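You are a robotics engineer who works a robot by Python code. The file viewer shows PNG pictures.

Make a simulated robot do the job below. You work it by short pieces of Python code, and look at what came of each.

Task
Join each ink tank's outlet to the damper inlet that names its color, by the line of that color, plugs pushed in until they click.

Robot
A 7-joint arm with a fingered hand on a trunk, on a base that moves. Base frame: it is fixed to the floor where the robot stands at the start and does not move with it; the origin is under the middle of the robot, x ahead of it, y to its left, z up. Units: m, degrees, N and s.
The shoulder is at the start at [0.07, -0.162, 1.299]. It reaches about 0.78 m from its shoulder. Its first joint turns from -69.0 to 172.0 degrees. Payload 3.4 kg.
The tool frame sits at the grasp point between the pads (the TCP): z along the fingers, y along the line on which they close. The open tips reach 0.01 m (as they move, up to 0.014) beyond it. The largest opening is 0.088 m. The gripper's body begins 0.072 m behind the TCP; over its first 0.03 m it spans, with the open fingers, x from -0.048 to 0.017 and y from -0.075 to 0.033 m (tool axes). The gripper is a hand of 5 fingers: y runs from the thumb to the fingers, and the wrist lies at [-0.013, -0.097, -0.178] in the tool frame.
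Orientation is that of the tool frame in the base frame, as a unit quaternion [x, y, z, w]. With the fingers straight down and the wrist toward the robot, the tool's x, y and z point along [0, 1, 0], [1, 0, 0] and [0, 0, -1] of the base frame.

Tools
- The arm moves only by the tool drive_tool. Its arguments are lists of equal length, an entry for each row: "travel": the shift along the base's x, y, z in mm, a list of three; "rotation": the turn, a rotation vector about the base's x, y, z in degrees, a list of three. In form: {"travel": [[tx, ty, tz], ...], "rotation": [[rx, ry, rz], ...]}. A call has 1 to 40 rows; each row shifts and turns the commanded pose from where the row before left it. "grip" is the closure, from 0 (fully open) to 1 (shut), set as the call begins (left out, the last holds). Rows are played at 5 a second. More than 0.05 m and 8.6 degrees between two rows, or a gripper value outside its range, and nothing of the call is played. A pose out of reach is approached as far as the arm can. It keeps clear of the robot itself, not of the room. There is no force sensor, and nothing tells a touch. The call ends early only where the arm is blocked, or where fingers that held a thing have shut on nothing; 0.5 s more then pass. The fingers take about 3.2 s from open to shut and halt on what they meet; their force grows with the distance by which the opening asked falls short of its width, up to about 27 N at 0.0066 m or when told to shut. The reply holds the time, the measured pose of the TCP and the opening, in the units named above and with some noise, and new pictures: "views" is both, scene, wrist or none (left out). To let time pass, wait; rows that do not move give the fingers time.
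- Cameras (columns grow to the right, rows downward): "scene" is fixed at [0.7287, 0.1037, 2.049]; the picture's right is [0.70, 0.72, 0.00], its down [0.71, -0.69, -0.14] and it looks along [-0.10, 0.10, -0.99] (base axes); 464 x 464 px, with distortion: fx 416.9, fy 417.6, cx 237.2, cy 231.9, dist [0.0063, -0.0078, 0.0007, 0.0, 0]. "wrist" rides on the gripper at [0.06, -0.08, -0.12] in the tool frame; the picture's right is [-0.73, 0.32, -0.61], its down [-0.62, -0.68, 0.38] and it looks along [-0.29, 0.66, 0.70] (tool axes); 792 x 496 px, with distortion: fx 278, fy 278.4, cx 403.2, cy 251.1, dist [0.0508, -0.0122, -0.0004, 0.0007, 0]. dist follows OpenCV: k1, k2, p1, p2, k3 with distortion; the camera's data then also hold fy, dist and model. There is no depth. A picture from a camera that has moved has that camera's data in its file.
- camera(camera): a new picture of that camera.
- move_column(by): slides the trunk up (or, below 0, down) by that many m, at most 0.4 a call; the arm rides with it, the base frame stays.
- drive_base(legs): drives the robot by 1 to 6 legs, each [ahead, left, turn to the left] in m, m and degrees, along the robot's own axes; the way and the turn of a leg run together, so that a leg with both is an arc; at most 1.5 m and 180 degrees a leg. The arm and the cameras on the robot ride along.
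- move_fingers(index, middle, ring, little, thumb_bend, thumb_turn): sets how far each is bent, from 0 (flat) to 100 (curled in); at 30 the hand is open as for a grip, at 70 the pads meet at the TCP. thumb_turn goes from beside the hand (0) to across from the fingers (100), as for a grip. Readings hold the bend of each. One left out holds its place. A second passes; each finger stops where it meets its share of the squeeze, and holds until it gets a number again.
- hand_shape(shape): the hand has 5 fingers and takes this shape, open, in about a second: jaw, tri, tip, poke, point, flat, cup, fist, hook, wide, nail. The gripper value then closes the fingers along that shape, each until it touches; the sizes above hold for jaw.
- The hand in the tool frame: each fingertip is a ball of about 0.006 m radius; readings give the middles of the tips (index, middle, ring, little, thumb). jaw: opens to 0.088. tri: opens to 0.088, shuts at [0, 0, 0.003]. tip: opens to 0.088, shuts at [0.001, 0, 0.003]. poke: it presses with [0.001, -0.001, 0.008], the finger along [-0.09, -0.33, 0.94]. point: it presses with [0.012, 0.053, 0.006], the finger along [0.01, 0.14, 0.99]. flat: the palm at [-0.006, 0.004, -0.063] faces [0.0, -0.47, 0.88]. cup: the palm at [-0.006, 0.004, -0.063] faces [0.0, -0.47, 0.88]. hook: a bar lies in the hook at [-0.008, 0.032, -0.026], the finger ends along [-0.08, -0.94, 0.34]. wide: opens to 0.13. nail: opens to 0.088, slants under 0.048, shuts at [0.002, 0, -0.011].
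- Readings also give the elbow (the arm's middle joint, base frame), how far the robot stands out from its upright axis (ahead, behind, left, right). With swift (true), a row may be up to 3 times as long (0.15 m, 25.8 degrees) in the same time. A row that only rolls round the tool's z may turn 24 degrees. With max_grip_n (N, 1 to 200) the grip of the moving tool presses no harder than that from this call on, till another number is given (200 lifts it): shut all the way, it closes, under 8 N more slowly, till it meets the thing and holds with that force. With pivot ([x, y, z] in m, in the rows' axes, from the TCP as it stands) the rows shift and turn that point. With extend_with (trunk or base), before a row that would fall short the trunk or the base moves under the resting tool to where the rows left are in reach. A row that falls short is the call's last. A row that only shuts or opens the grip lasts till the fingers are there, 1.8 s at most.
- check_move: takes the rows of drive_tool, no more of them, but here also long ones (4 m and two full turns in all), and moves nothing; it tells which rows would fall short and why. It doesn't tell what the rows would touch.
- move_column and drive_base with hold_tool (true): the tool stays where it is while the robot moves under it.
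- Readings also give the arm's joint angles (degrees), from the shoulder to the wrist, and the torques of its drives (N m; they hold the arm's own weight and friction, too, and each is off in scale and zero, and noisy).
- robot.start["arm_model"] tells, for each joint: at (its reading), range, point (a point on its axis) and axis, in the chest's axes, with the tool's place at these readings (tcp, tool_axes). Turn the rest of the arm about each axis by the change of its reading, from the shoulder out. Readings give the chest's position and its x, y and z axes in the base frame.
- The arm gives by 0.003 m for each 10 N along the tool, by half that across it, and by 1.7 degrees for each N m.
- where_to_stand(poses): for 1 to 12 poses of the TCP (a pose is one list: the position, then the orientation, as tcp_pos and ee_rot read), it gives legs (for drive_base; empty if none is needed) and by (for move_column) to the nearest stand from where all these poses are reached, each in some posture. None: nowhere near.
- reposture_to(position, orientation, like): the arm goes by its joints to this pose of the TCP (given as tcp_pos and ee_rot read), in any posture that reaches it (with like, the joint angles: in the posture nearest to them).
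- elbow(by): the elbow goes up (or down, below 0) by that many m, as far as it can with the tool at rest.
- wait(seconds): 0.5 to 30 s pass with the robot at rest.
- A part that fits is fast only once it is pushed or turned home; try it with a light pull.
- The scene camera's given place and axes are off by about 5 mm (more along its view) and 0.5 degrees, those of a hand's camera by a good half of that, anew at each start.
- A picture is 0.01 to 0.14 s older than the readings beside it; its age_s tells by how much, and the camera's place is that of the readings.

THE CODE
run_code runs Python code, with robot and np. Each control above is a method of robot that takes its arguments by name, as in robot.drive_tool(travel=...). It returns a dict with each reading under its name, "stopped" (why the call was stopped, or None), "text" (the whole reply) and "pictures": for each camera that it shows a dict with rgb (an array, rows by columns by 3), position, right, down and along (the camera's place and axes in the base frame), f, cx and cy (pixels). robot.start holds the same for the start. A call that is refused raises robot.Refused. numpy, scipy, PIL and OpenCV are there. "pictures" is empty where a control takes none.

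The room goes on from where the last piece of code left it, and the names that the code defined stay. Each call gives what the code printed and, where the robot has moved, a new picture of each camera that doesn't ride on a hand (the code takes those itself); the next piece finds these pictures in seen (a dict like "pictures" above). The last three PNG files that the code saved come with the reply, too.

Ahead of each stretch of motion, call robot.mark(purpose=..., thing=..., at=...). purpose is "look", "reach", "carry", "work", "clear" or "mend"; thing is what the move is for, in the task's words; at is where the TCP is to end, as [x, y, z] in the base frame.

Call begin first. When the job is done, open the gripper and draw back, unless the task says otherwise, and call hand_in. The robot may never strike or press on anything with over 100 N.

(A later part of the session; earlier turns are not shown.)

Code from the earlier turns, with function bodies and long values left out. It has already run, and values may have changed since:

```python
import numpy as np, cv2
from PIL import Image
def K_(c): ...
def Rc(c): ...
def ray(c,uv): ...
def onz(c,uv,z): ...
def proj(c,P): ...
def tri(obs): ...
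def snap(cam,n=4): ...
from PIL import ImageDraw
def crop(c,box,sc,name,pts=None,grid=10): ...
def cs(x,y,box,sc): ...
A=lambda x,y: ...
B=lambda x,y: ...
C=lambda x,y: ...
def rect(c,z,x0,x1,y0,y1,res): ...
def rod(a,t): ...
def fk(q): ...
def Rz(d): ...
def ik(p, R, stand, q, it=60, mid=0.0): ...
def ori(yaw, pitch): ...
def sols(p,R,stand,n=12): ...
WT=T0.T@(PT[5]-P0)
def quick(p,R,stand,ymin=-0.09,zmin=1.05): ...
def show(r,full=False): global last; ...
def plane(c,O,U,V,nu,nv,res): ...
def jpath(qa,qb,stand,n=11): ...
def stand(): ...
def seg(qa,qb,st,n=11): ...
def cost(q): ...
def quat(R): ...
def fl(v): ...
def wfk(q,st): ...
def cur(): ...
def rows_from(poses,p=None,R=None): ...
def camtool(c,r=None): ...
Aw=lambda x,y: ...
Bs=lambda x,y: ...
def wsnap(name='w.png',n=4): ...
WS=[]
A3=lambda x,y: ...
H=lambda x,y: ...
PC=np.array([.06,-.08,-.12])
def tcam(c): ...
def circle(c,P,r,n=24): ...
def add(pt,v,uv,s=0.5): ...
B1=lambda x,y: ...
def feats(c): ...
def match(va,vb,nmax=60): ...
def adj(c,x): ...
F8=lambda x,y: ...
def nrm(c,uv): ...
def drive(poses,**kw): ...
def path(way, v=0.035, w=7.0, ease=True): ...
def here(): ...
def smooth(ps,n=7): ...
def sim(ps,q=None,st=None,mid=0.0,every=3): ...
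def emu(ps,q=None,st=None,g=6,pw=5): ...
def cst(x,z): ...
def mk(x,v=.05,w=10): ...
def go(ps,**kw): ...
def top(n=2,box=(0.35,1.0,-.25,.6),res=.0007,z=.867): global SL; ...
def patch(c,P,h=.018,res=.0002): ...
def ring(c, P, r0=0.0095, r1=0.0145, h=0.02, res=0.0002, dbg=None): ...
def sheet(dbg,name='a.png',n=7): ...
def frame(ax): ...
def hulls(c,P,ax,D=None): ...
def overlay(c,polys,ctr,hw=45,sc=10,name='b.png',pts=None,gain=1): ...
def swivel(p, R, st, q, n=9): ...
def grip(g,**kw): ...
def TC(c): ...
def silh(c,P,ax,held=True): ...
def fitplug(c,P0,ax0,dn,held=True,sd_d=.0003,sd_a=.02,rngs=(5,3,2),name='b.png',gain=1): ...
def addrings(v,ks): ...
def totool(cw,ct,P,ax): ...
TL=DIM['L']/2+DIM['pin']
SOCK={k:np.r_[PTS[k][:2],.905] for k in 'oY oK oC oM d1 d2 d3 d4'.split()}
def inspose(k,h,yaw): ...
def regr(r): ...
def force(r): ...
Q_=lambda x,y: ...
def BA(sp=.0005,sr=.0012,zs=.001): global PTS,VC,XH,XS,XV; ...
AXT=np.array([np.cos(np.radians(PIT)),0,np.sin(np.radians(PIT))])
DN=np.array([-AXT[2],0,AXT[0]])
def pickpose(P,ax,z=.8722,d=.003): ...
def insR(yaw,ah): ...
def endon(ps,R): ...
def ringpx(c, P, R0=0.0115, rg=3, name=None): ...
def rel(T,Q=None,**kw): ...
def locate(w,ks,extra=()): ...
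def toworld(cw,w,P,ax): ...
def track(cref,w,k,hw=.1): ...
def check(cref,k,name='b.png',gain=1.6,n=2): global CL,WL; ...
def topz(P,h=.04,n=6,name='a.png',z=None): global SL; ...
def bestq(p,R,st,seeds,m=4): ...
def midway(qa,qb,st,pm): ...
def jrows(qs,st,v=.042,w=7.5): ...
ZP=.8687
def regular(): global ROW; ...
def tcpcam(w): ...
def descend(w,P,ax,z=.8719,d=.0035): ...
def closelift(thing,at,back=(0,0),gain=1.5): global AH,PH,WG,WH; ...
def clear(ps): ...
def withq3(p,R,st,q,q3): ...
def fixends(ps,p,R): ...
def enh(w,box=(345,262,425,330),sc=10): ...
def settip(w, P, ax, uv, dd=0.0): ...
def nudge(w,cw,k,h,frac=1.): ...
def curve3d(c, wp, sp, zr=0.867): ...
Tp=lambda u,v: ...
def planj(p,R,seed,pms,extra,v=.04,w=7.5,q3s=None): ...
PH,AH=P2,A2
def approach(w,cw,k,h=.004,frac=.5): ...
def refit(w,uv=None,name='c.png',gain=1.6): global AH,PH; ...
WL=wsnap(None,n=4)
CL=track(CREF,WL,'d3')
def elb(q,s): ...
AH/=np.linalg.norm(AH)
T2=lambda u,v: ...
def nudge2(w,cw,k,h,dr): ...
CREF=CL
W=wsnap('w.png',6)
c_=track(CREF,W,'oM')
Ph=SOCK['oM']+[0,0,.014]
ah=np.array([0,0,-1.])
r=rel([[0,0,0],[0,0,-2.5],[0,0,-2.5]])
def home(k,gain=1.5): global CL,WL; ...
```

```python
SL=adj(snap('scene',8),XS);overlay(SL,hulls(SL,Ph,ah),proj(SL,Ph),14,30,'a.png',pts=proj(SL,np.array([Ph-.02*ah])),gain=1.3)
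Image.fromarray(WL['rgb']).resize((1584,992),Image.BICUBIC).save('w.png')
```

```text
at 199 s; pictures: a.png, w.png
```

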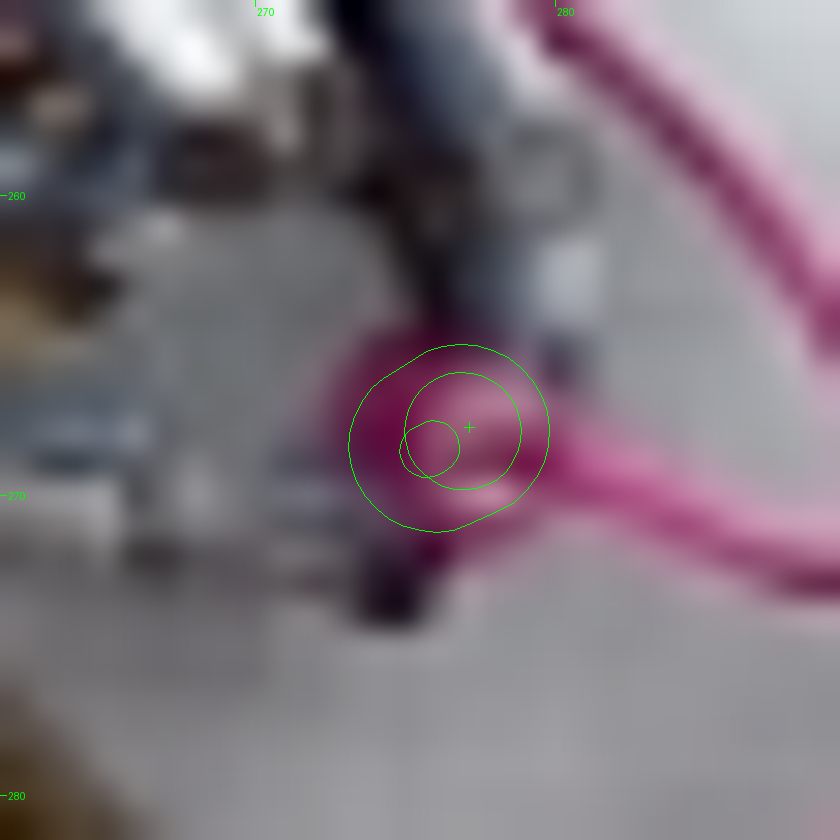

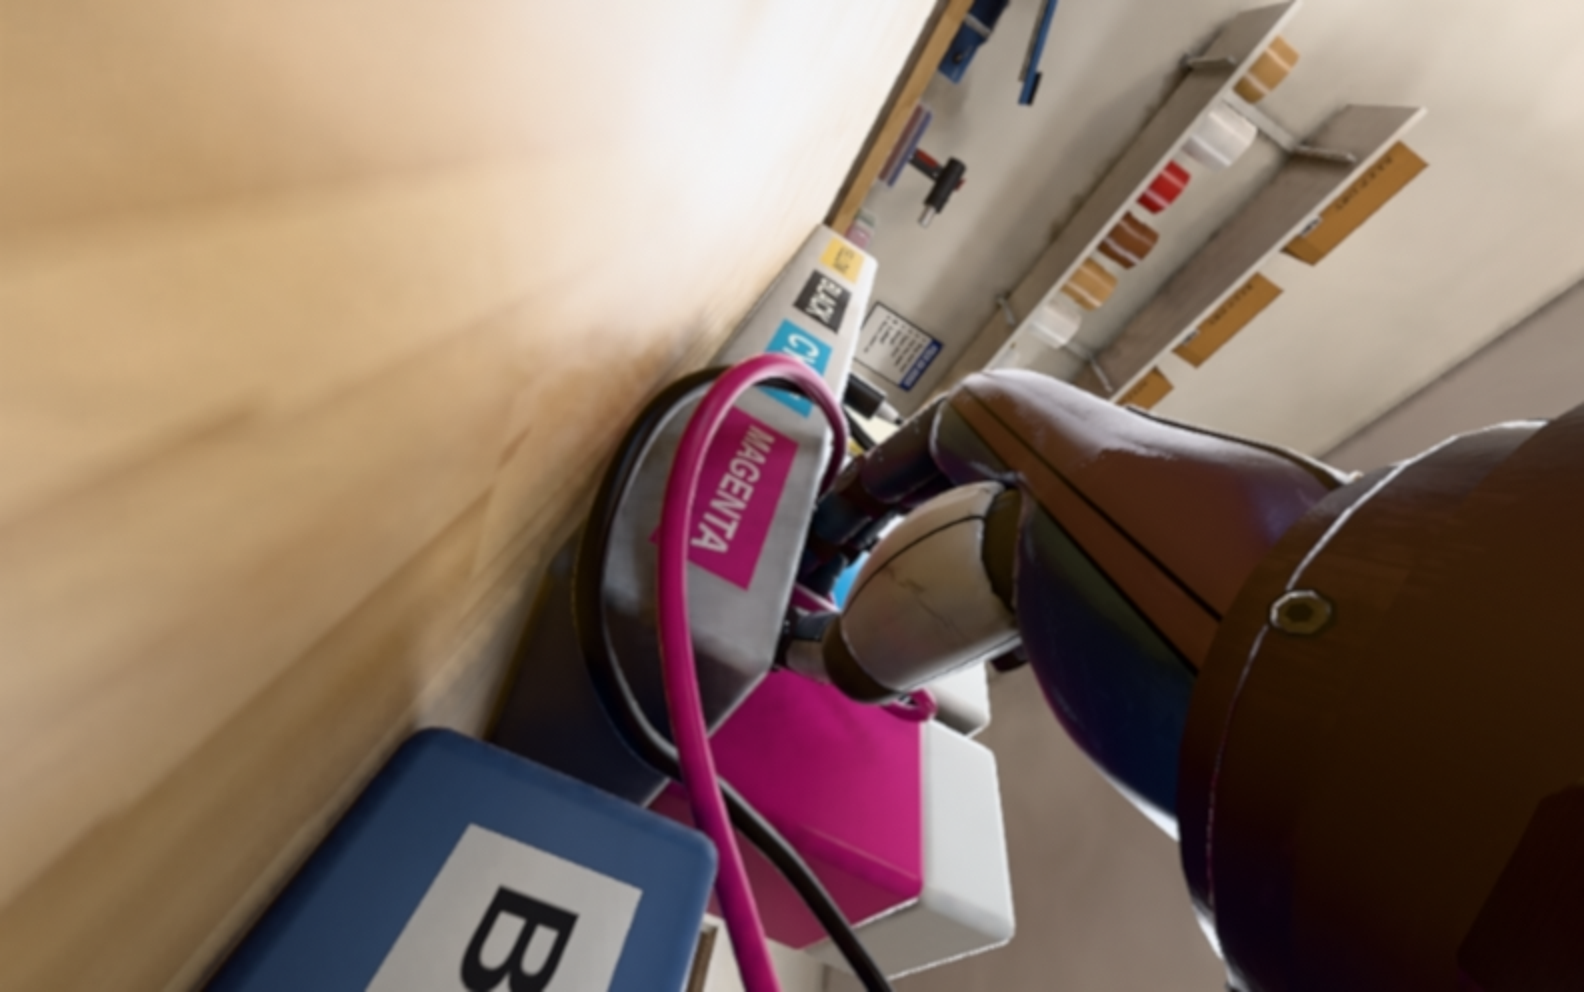

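```python
r=rel([[-.5,0,4.5],[-.5,0,3],[0,0,1.5]]);home('oM')
```

```text
{'stopped': None, 'time_s': 199.7, 'tcp_pos': [0.7586, 0.2219, 0.9157], 'finger_gap': 0.0057, 'joint angles': [-6.8, 59.5, -57.8, 61.0, -91.8, -60.7, 97.5], 'elbow': [0.5445, 0.0262, 1.2111], 'chest position': [0.1447, 0.1349, 1.3884]}
F [-3.4 -2.  -4.9]
track n 43 corr [-0.1  -1.08 -0.51 -1.09  0.92  0.47] med res 0.08
cam [0.6512 0.1126 0.8812] tcp [0.7591 0.2237 0.9164] hand depth [ -2.   -1.3 -16. ] [[0.0038, 0.008, 0.0036], [-0.006, 0.0089, 0.0019], [-0.0214, -0.0043, -0.056], [-0.0317, -0.0043, -0.0592], [0.0007, -0.013, 0.0041]]
at 200 s; pictures: scene, b.png
```

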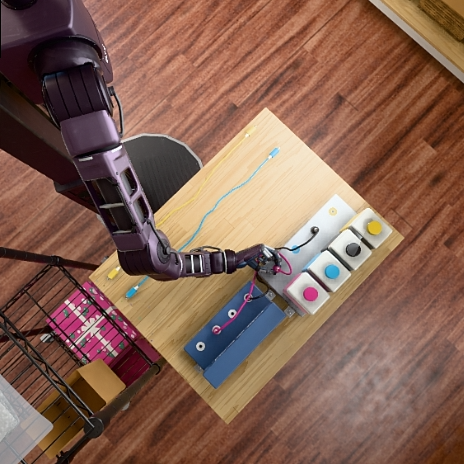

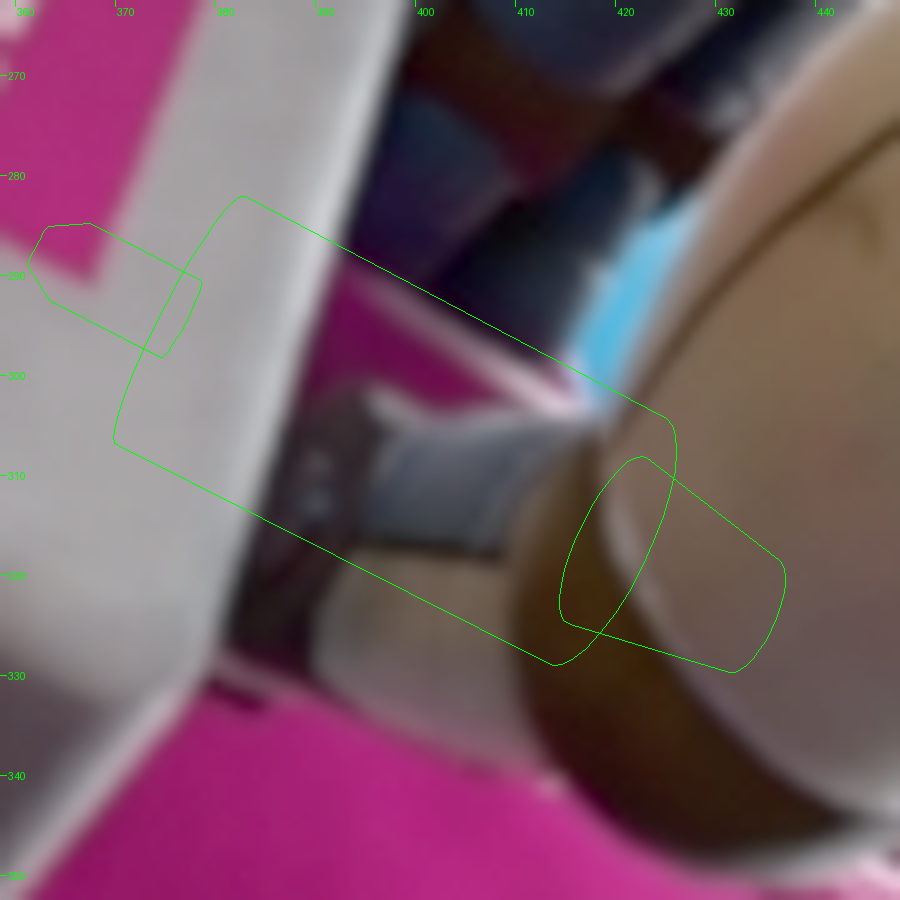

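```python
robot.mark(purpose='clear',thing='magenta line plug at the tank outlet',at=[.73,.215,.95])
r=grip(.70)
h=here();print(h);b=-(Rz(h[3]-90)@[1,0,0])
ps=path([h,(h[0]+.016*b[0],h[1]+.016*b[1],h[2]+.014,h[3],h[4]+1),(.725,.215,.955,h[3]-6,-74)],v=.02)
r=go(ps);w=wsnap();cw=locate(w,['oC']);overlay(cw,hulls(cw,Ph,ah),proj(cw,Ph),40,11,'b.png',gain=1.3)
```

```text
{'stopped': None, 'time_s': 201.1, 'tcp_pos': [0.7603, 0.2249, 0.9172], 'finger_gap': 0.0259, 'joint angles': [-6.6, 59.5, -57.7, 61.0, -91.8, -60.7, 97.5], 'elbow': [0.5441, 0.0277, 1.2091], 'chest position': [0.1433, 0.1345, 1.3873]}
[[0.0066, 0.0192, 0.0039], [-0.0069, 0.019, 0.0027], [-0.0205, -0.0054, -0.0477], [-0.0297, -0.007, -0.0532], [0.0006, -0.0202, 0.0027]] [1.99, 10.89, 2.56, 0.09, -0.06, -0.64, -0.04]
(np.float64(0.7603), np.float64(0.2249), np.float64(0.9172), np.float64(104.08833414423458), np.float64(-77.3324949388896))
{'stopped': None, 'time_s': 202.5, 'tcp_pos': [0.724, 0.2128, 0.9559], 'finger_gap': 0.025, 'joint angles': [-16.5, 70.4, -53.4, 88.4, -71.6, -63.5, 76.6], 'elbow': [0.5652, -0.0007, 1.263], 'chest position': [0.1432, 0.1344, 1.3873]}
pose corr [ 2.37 -2.71  0.17 -4.05 -3.61 -1.07] res [ 0.7 -0.8]
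at 203 s; pictures: scene, w.png, b.png
```

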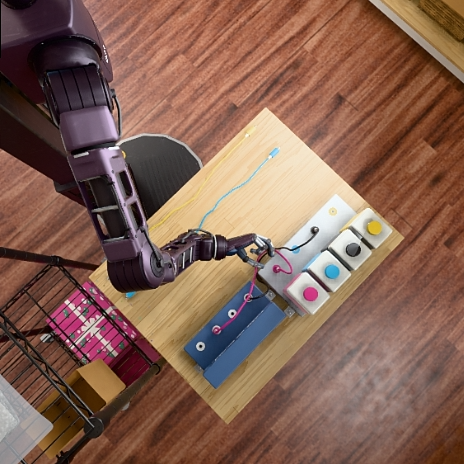

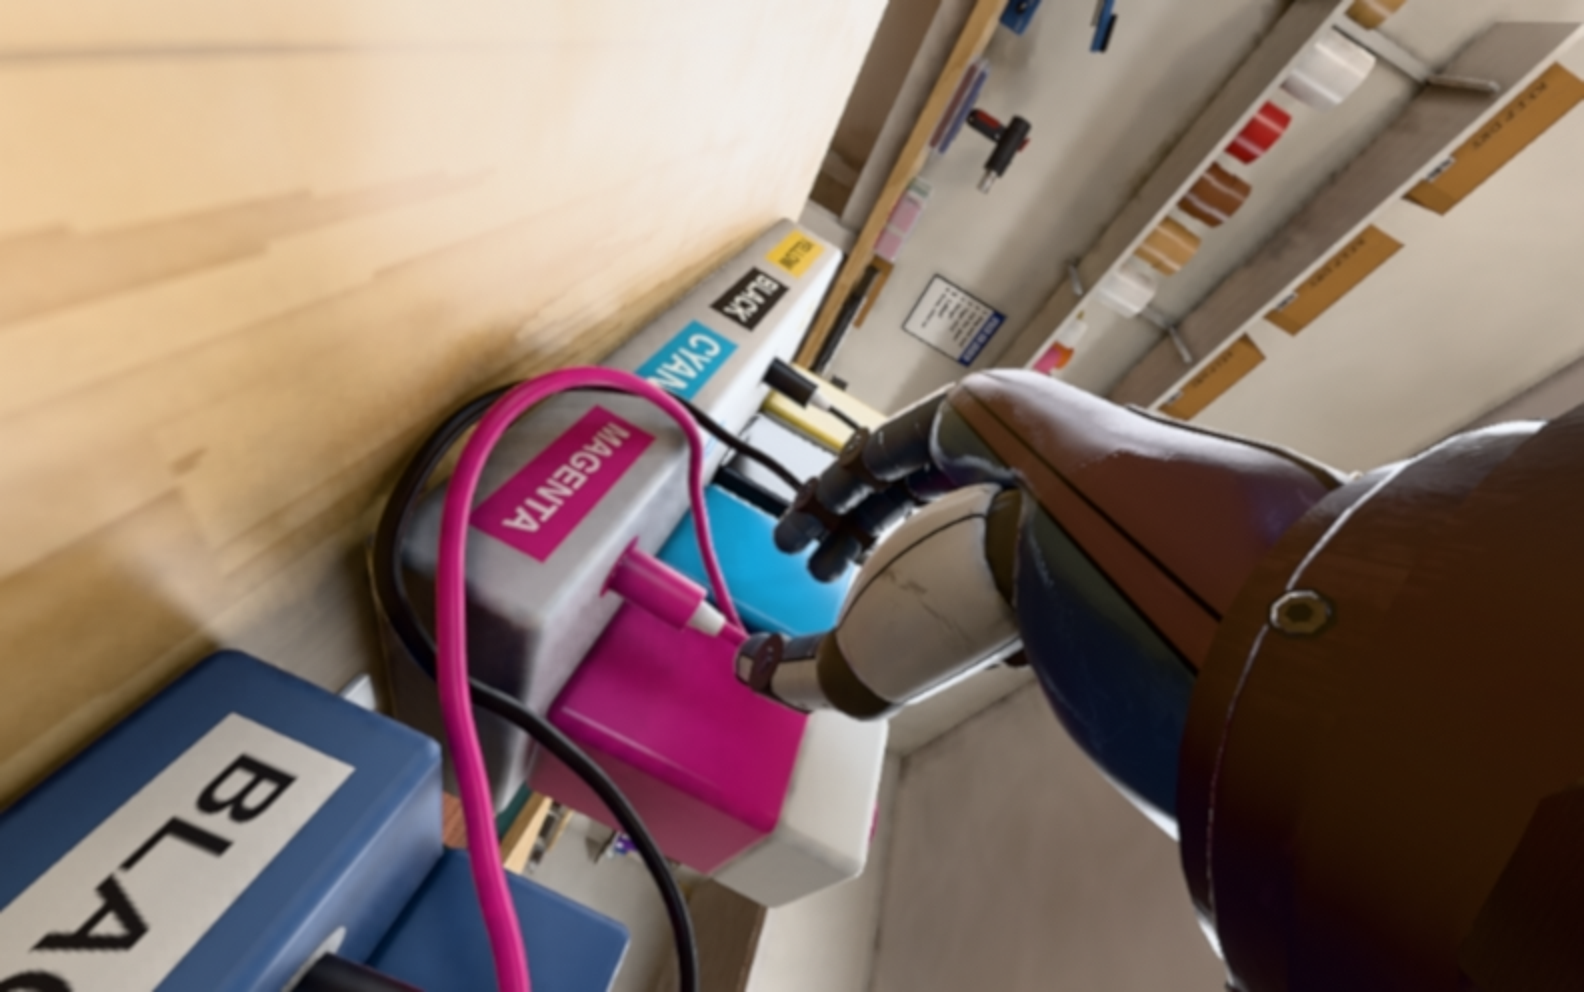

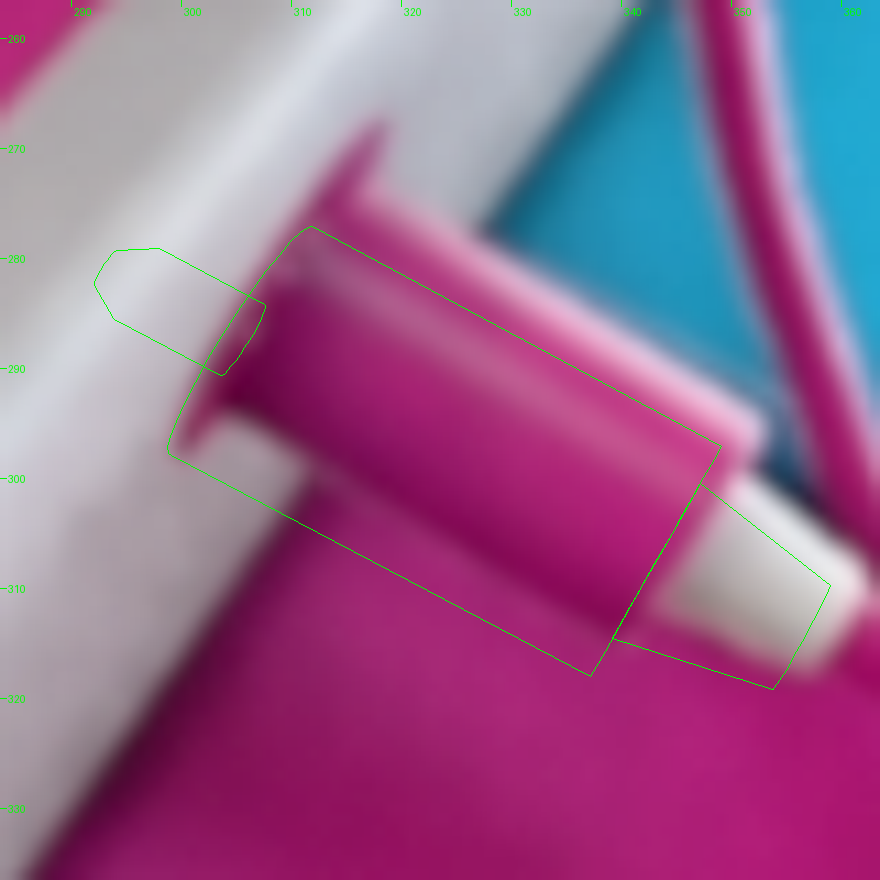

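```python
w=wsnap(None,10);cw=track(CREF,w,'oM')
def seat(cw,k,name):
    Ph=SOCK[k]+[0,0,.014];dn=Ph-cw['position'];dn[2]=0;dn/=np.linalg.norm(dn)
    sv=np.cross([0,0,1.],dn);O=SOCK[k]+[0,0,.045]+.02*sv
    im=plane(cw,O,-sv,np.array([0,0,-1.]),500,700,.00008);d=ImageDraw.Draw(im)
    for hmm in range(-10,45,2): v=(45-hmm)/.08;d.line([0,v,25 if hmm%10 else 60,v],fill=(0,255,0));d.line([500,v,475 if hmm%10 else 440,v],fill=(0,255,0))
    for hmm in (0,28): v=(45-hmm)/.08;d.line([60,v,120,v],fill=(255,255,0));d.line([380,v,440,v],fill=(255,255,0))
    if name: im.save(name)
    return im
old=[c for c in WS if abs(c['r']['time_s']-173.0)<.05][0];co=locate(old,['d2','d4'])
ims=[seat(cw,'oM',None),seat(cw,'oK',None),seat(co,'d3',None)]
Image.fromarray(np.hstack([np.array(i) for i in ims])).save('b.png');print(cw['position'])
```

```text
track n 40 corr [ 0.3  -0.25  1.04 -0.37 -1.53 -0.83] med res 0.06
pose corr [-0.04  0.41  0.62  0.63 -0.14  0.09] res [-0.1  0.4  0.1 -0.2]
[0.6036 0.1135 0.9334]
at 203 s; pictures: b.png
```

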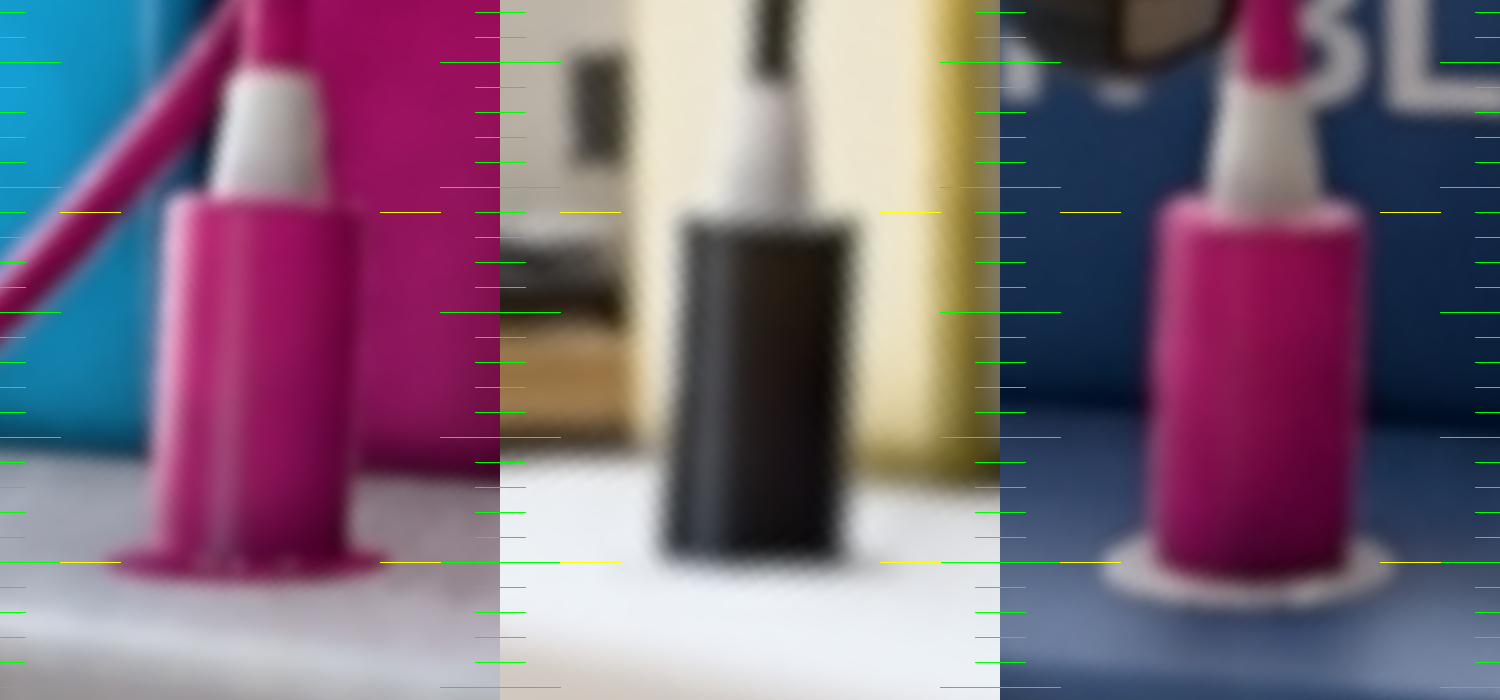

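```python
st=stand();qn=np.array(last['joint angles'])
PC2=np.array([.5296,-.1125,ZP]);aC2=np.array([0,-1.,0]);g=pickpose(PC2,aC2,z=.905,d=.0035);p,R=np.array(g[:3]),ori(*g[3:]);print(g)
qg=withq3(p,R,st,[-5,78,-95,70,-20,41,-3],-85);print(qg);jpath(qn,qg,st,9)
ps=planj(p,R,[-5,78,-95,70,-20,41,-3],[(.60,.06,.95),(.58,.08,.93)],[(np.array([g[0],g[1],.872]),R)],.04,7.5,[-75,-90])
if ps:
    for x,Q in ps[::2]: print(x.round(3),(x+Q@PC).round(3),(x+Q@WT).round(3))
top()
```

```text
(np.float64(0.5286), np.float64(-0.109), 0.905, np.float64(180.0), 10)
[-14.3364  84.5838 -85.      78.6216 -23.1442  38.6278  -1.6168]
0.0 [0.73 0.21 0.96] E [ 0.57 -0.    1.26] W [0.57 0.09 1.02] z [ 1.   0.1 -0.3]
0.1 [0.72 0.18 0.91] E [ 0.57 -0.    1.27] W [0.58 0.07 1.02] z [ 0.9  0.1 -0.4]
0.2 [0.7  0.13 0.87] E [ 0.58 -0.    1.28] W [0.58 0.06 1.02] z [ 0.9  0.  -0.5]
0.4 [0.68 0.08 0.85] E [ 0.58 -0.    1.29] W [0.59 0.04 1.03] z [ 0.8 -0.  -0.6]
0.5 [0.65 0.03 0.84] E [ 0.58 -0.    1.3 ] W [0.6  0.01 1.03] z [ 0.7 -0.1 -0.7]
0.6 [ 0.62 -0.02  0.84] E [ 0.59 -0.    1.3 ] W [ 0.6  -0.01  1.04] z [ 0.6 -0.1 -0.8]
0.8 [ 0.59 -0.06  0.85] E [ 0.59 -0.    1.31] W [ 0.61 -0.03  1.05] z [ 0.4 -0.2 -0.9]
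0.9 [ 0.56 -0.09  0.87] E [ 0.59 -0.    1.32] W [ 0.62 -0.05  1.06] z [ 0.2 -0.2 -1. ]
1.0 [ 0.53 -0.11  0.91] E [ 0.59 -0.    1.33] W [ 0.63 -0.07  1.08] z [ 0.  -0.2 -1. ]
[-23.  84. -75.  79. -25.  39.  -0.] [-19. 101. -66. 110. -48.  -0.  39.] 19 [0.097 0.042] box [ 0.529 -0.109  0.905] [0.723 0.213 0.956] camz 0.937 every row is in reach
[0.723 0.213 0.956] [0.605 0.112 0.937] [0.574 0.093 1.024]
[0.713 0.21  0.953] [0.606 0.097 0.96 ] [0.583 0.09  1.051]
[0.697 0.196 0.95 ] [0.607 0.074 0.99 ] [0.59  0.085 1.082]
[0.679 0.17  0.948] [0.608 0.05  1.02 ] [0.596 0.078 1.109]
[0.657 0.135 0.948] [0.608 0.026 1.049] [0.6   0.07  1.132]
[0.628 0.092 0.949] [0.605 0.001 1.074] [0.602 0.06  1.148]
[0.588 0.048 0.948] [ 0.597 -0.024  1.087] [0.599 0.046 1.151]
[ 0.555 -0.007  0.947] [ 0.597 -0.058  1.088] [0.605 0.02  1.141]
[ 0.538 -0.078  0.927] [ 0.61  -0.116  1.061] [ 0.624 -0.035  1.106]
[ 0.529 -0.109  0.905] [ 0.609 -0.147  1.034] [ 0.626 -0.066  1.078]
at 203 s; pictures: scene, a.png
```

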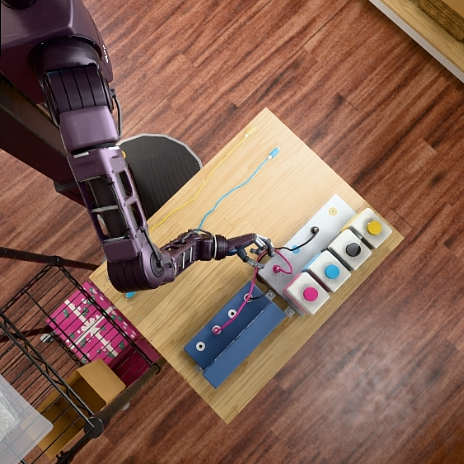

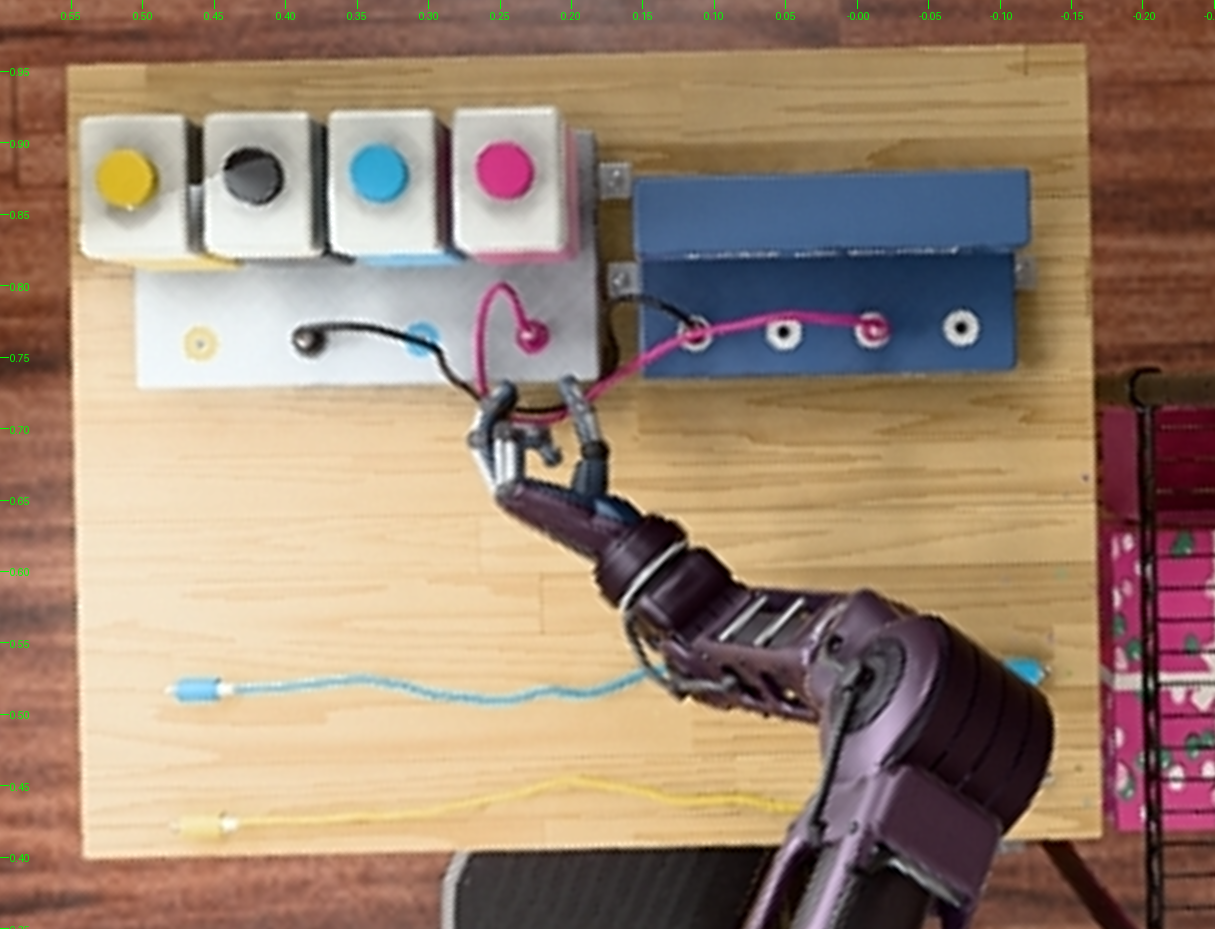

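```python
PCL=np.array([.5172,.4605,ZP]);aCL=np.array([0,1.,0]);g=pickpose(PCL,aCL,z=.90,d=.0035);p,R=np.array(g[:3]),ori(*g[3:])
ex=[(np.array([g[0],g[1],.872]),R),(np.array([g[0]+.01,g[1]-.01,.905]),R)]
for q3 in (-20,-10,0,10): print(withq3(p,R,st,[2,5,-10,93,-28,-76,82],q3).round(0))
ps=planj(p,R,[2,5,-10,93,-28,-76,82],[(.65,.33,.95),(.62,.33,.93),(.66,.3,.94)],ex,.04,7.5,[-10,0])
print(robot.where_to_stand(poses=[fl(np.r_[p,quat(R)]),fl(np.r_[ex[0][0],quat(R)])])['text'][:300])
if ps:
    for x,Q in ps[::2]: print(x.round(3),(x+Q@PC).round(3),(x+Q@WT).round(3))
```

```text
[  5.  13. -20.  93. -23. -82.  91.]
[  2.   5. -10.  93. -29. -77.  82.]
[  1.  -4.   0.  93. -35. -72.  73.]
[  2. -13.  10.  93. -40. -66.  64.]
[  2.   5. -10.  93. -29. -77.  82.] [-20.  70. -24.  97. -51.  -6.  79.] 25 [0.283 0.249] box [0.518 0.216 0.9  ] [0.721 0.457 0.972] camz 0.932 every row is in reach
legs: []
by: 0.0
[0.721 0.216 0.95 ] [0.602 0.117 0.932] [0.572 0.097 1.019]
[0.702 0.232 0.923] [0.587 0.127 0.935] [0.576 0.113 1.028]
[0.673 0.256 0.905] [0.571 0.146 0.95 ] [0.584 0.137 1.043]
[0.644 0.295 0.916] [0.562 0.179 0.981] [0.597 0.169 1.068]
[0.656 0.342 0.958] [0.57  0.226 1.018] [0.616 0.199 1.096]
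[0.664 0.371 0.969] [0.56  0.265 1.019] [0.604 0.218 1.088]
[0.668 0.393 0.972] [0.548 0.304 1.017] [0.585 0.24  1.076]
[0.667 0.408 0.967] [0.534 0.341 1.016] [0.561 0.265 1.065]
[0.658 0.419 0.956] [0.52  0.377 1.017] [0.535 0.293 1.057]
[0.637 0.429 0.939] [0.503 0.413 1.018] [0.505 0.325 1.054]
[0.601 0.439 0.921] [0.482 0.447 1.021] [0.473 0.36  1.057]
[0.55  0.451 0.905] [0.454 0.48  1.025] [0.439 0.396 1.066]
[0.518 0.457 0.9  ] [0.438 0.495 1.029] [0.421 0.414 1.073]
at 203 s; pictures: scene
```

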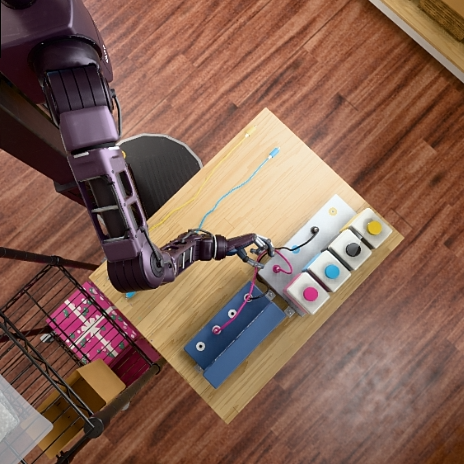

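```python
h=here()
for way in ([(.675,.245,.955,85,-58),(.61,.38,.935,38,-12)],[(.69,.24,.955,88,-62),(.645,.37,.94,45,-20)],[(.69,.24,.955,88,-62),(.66,.39,.95,45,-25),(.59,.44,.92,18,-2)]):
    ps=path([h]+way+[g],v=.04,w=7.5);t=robot.check_move(**rows_from(ps+ex))['text'].split('\n')[0];print(len(ps),t)
    if 'every row' in t:
        pi_,Ri_=inspose('oC',.04,70)
        pc_=endon(path([(*ex[1][0],0,10),(.59,.425,.925,20,-6),(.69,.35,.965,50,-50),(*pi_,70,-80)],v=.1,w=20,ease=False),Ri_)
        print(robot.check_move(**rows_from(ps+ex+pc_+[inspose('oC',-.02,70)]))['text'].split('\n')[0]);break
```

```text
20 every row is in reach
every row is in reach
at 203 s; pictures: scene
```

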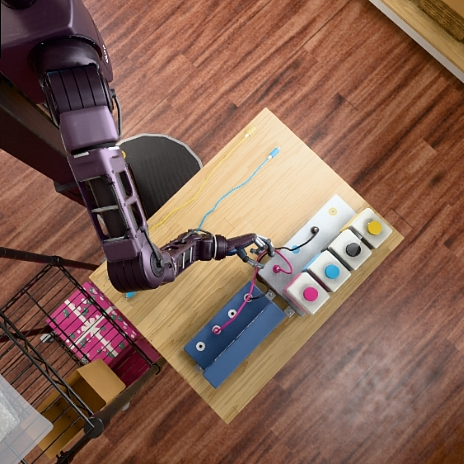

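```python
robot.mark(purpose='reach',thing='left plug of the cyan line',at=fl([g[0],g[1],.872]))
r=go(ps,grip=.62,max_grip_n=15)
w=wsnap();P2,a2=fitplug(adj(w,XH),PCL,aCL,(0,0,-1))
```

```text
{'stopped': None, 'time_s': 207.0, 'tcp_pos': [0.5187, 0.4598, 0.8995], 'finger_gap': 0.0319, 'joint angles': [3.5, 9.0, -14.7, 92.8, -26.1, -79.6, 86.3], 'elbow': [0.3752, 0.1569, 1.0832], 'chest position': [0.1423, 0.1364, 1.3875]}
plug [0.5179 0.4608 0.8687] axis [-0.0225  0.9997  0.0046] tip [0.5174 0.4838 0.8688] bias [ 0.5  -0.78] cost 13.7
at 207 s; pictures: scene, w.png, b.png
```

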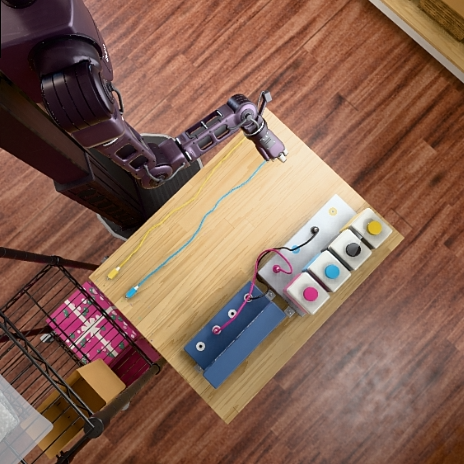

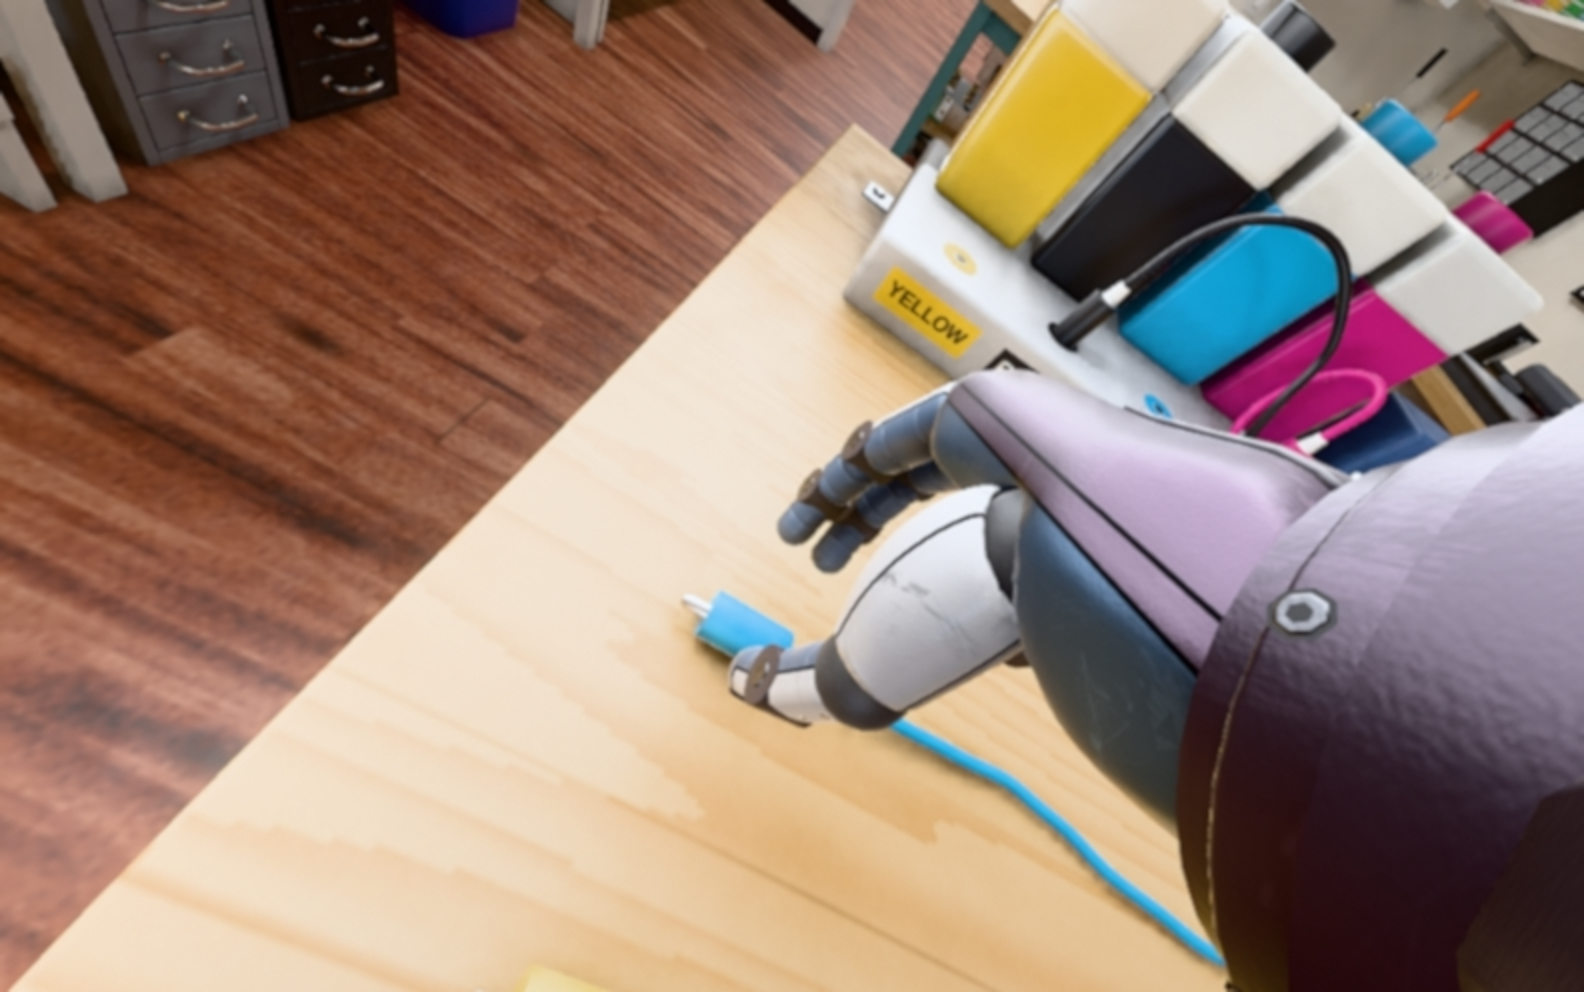

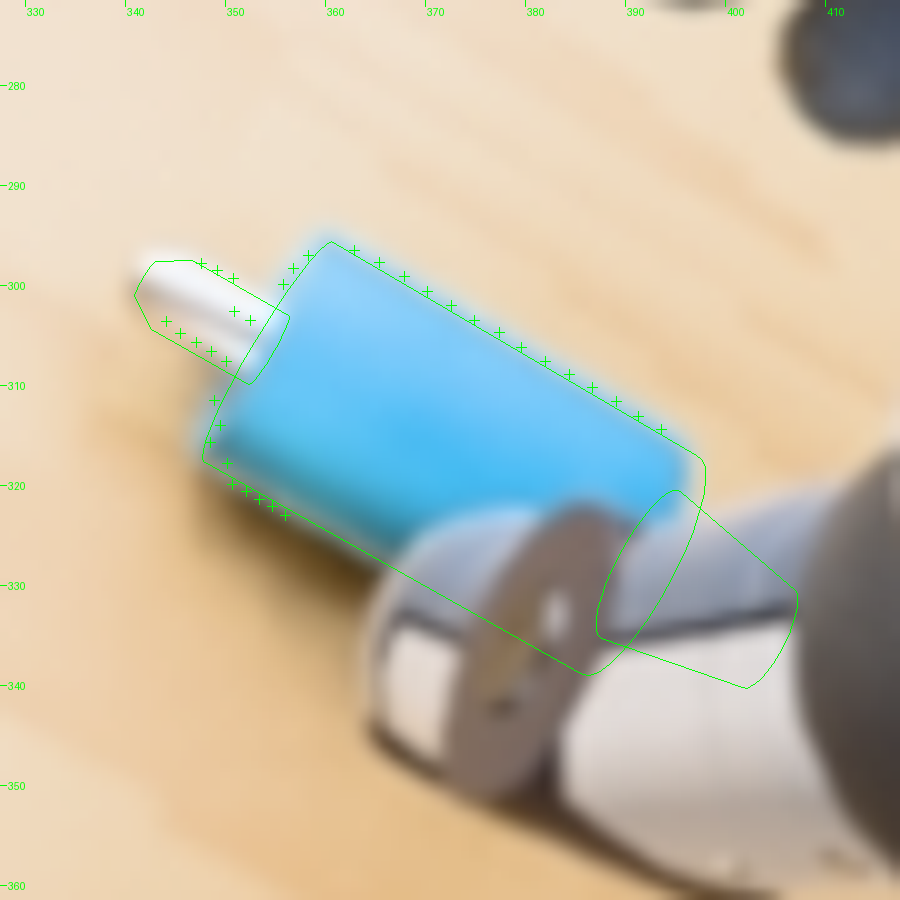

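```python
r=descend(w,P2,a2,z=.872,d=.004);w2=wsnap(None,n=2);print(tcpcam(w2));P_,a_=fitplug(adj(w2,XH),P2,a2,(0,0,-1));print(np.array(pickpose(P_,a_,.872,.004)))
```

```text
[ -0.2385  -3.2391 -27.6272] [-0.054   0.1006  1.3871]
{'stopped': None, 'time_s': 208.0, 'tcp_pos': [0.5172, 0.4573, 0.8739], 'finger_gap': 0.0319, 'joint angles': [2.9, 9.0, -15.0, 87.6, -26.6, -73.9, 88.2], 'elbow': [0.3695, 0.1567, 1.0827], 'chest position': [0.1422, 0.1367, 1.3875]}
F [-0.7 -0.4  0.8]
[0.5178 0.4562 0.8733]
plug [0.5174 0.4593 0.8687] axis [-0.0534  0.9985  0.0073] tip [0.5161 0.4823 0.8689] bias [ 0.56 -1.7 ] cost 12.6
[ 0.5186  0.4554  0.872   3.0583 10.    ]
at 208 s; pictures: scene, b.png
```

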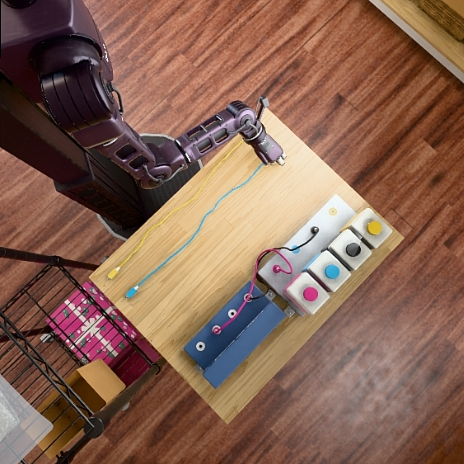

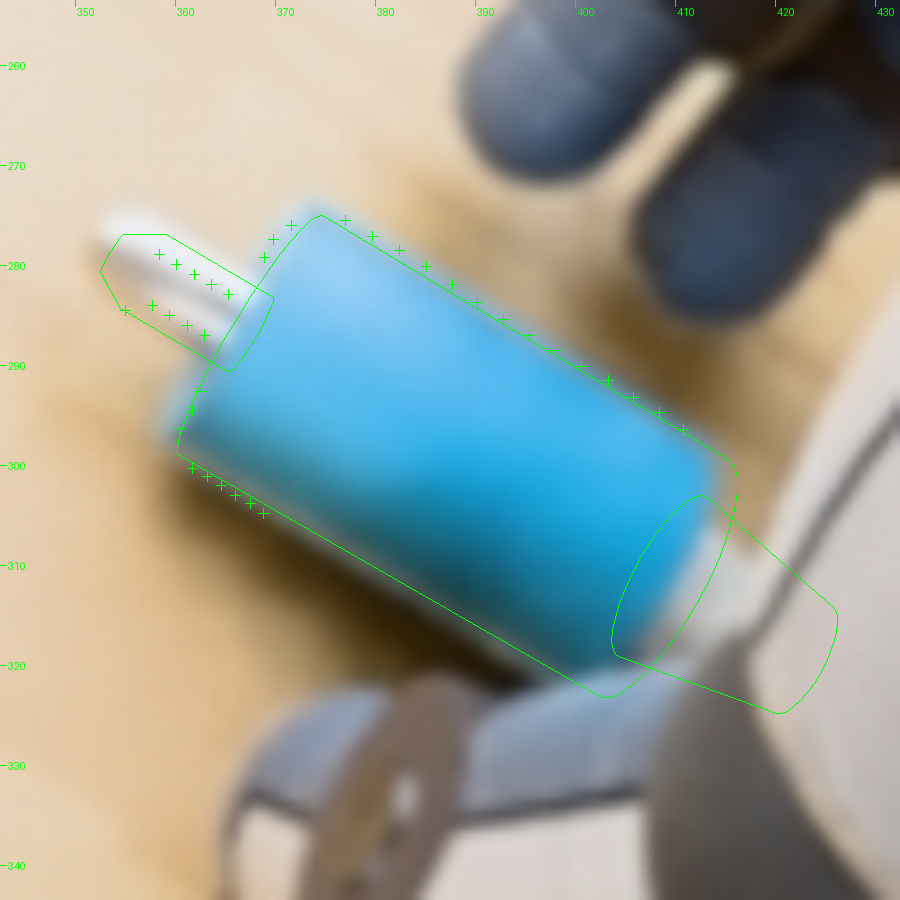

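```python
def closelift(thing,at,back=(0,0),gain=1.3,adjmm=(0,0,0)):
    global PH,AH,WG,WH
    z0=last['tcp_pos'][2]+adjmm[2]/1000
    if any(adjmm): r=rel([adjmm,[0,0,0]],grip=1.0,max_grip_n=15)
    else: r=grip(1.0,max_grip_n=15)
    if r['finger_gap']>.0125: r=grip(1.0)
    print(r['fingertips'])
    WG=wsnap(None,n=2);z=np.mean([z0,r['tcp_pos'][2],tcpcam(WG)[2],.8717]);print('z',z,z0,tcpcam(WG))
    P3,A3_=fitplug(TC(WG),.004*AXT+(z-ZP)*DN+[0,-.001,0],AXT,DN,name='c.png',rngs=(4,2,1.5),gain=gain)
    robot.mark(purpose='carry',thing=thing,at=fl(at))
    b=np.r_[back,0];r=rel([[0,0,5],b*.35+[0,0,10],b*.65+[0,0,14]])
    WH=wsnap(None,n=2);PH,AH=fitplug(TC(WH),P3,A3_,DN,rngs=(3,2,1.5),gain=gain)
closelift('cyan line plug to the cyan tank outlet',SOCK['oC']+[0,0,.028],(16,-4),adjmm=(.5,0,-.9))
```

```text
{'stopped': None, 'time_s': 208.9, 'tcp_pos': [0.5176, 0.4557, 0.8734], 'finger_gap': 0.0092, 'joint angles': [2.9, 9.1, -14.9, 87.6, -26.5, -73.8, 88.1], 'elbow': [0.371, 0.1565, 1.0847], 'chest position': [0.1422, 0.1365, 1.3876]}
F [0.6 0.4 0.1]
[[0.0078, 0.011, 0.0039], [-0.0071, 0.0117, 0.0035], [-0.0219, -0.0064, -0.046], [-0.0313, -0.0069, -0.0519], [0.0002, -0.0142, 0.0027]]
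z 0.8727878201877873 0.873 [0.5188 0.4557 0.8731]
plug [ 0.0026 -0.0008  0.0046] axis [ 0.9848 -0.0271  0.1716] tip [ 0.0252 -0.0014  0.0085] bias [ 0.63 -0.  ] cost 15.9
{'stopped': None, 'time_s': 210.1, 'tcp_pos': [0.5349, 0.4511, 0.9005], 'finger_gap': 0.0087, 'joint angles': [2.7, 11.1, -12.8, 93.8, -23.5, -78.0, 83.8], 'elbow': [0.382, 0.1505, 1.085], 'chest position': [0.1424, 0.1365, 1.3875]}
F [-0.6 -0.1  0.5]
plug [ 0.0026 -0.001   0.0046] axis [ 0.9822 -0.0819  0.1692] tip [ 0.0252 -0.0029  0.0085] bias [ 0.03 -0.28] cost 17.8
at 210 s; pictures: scene, c.png, b.png
```

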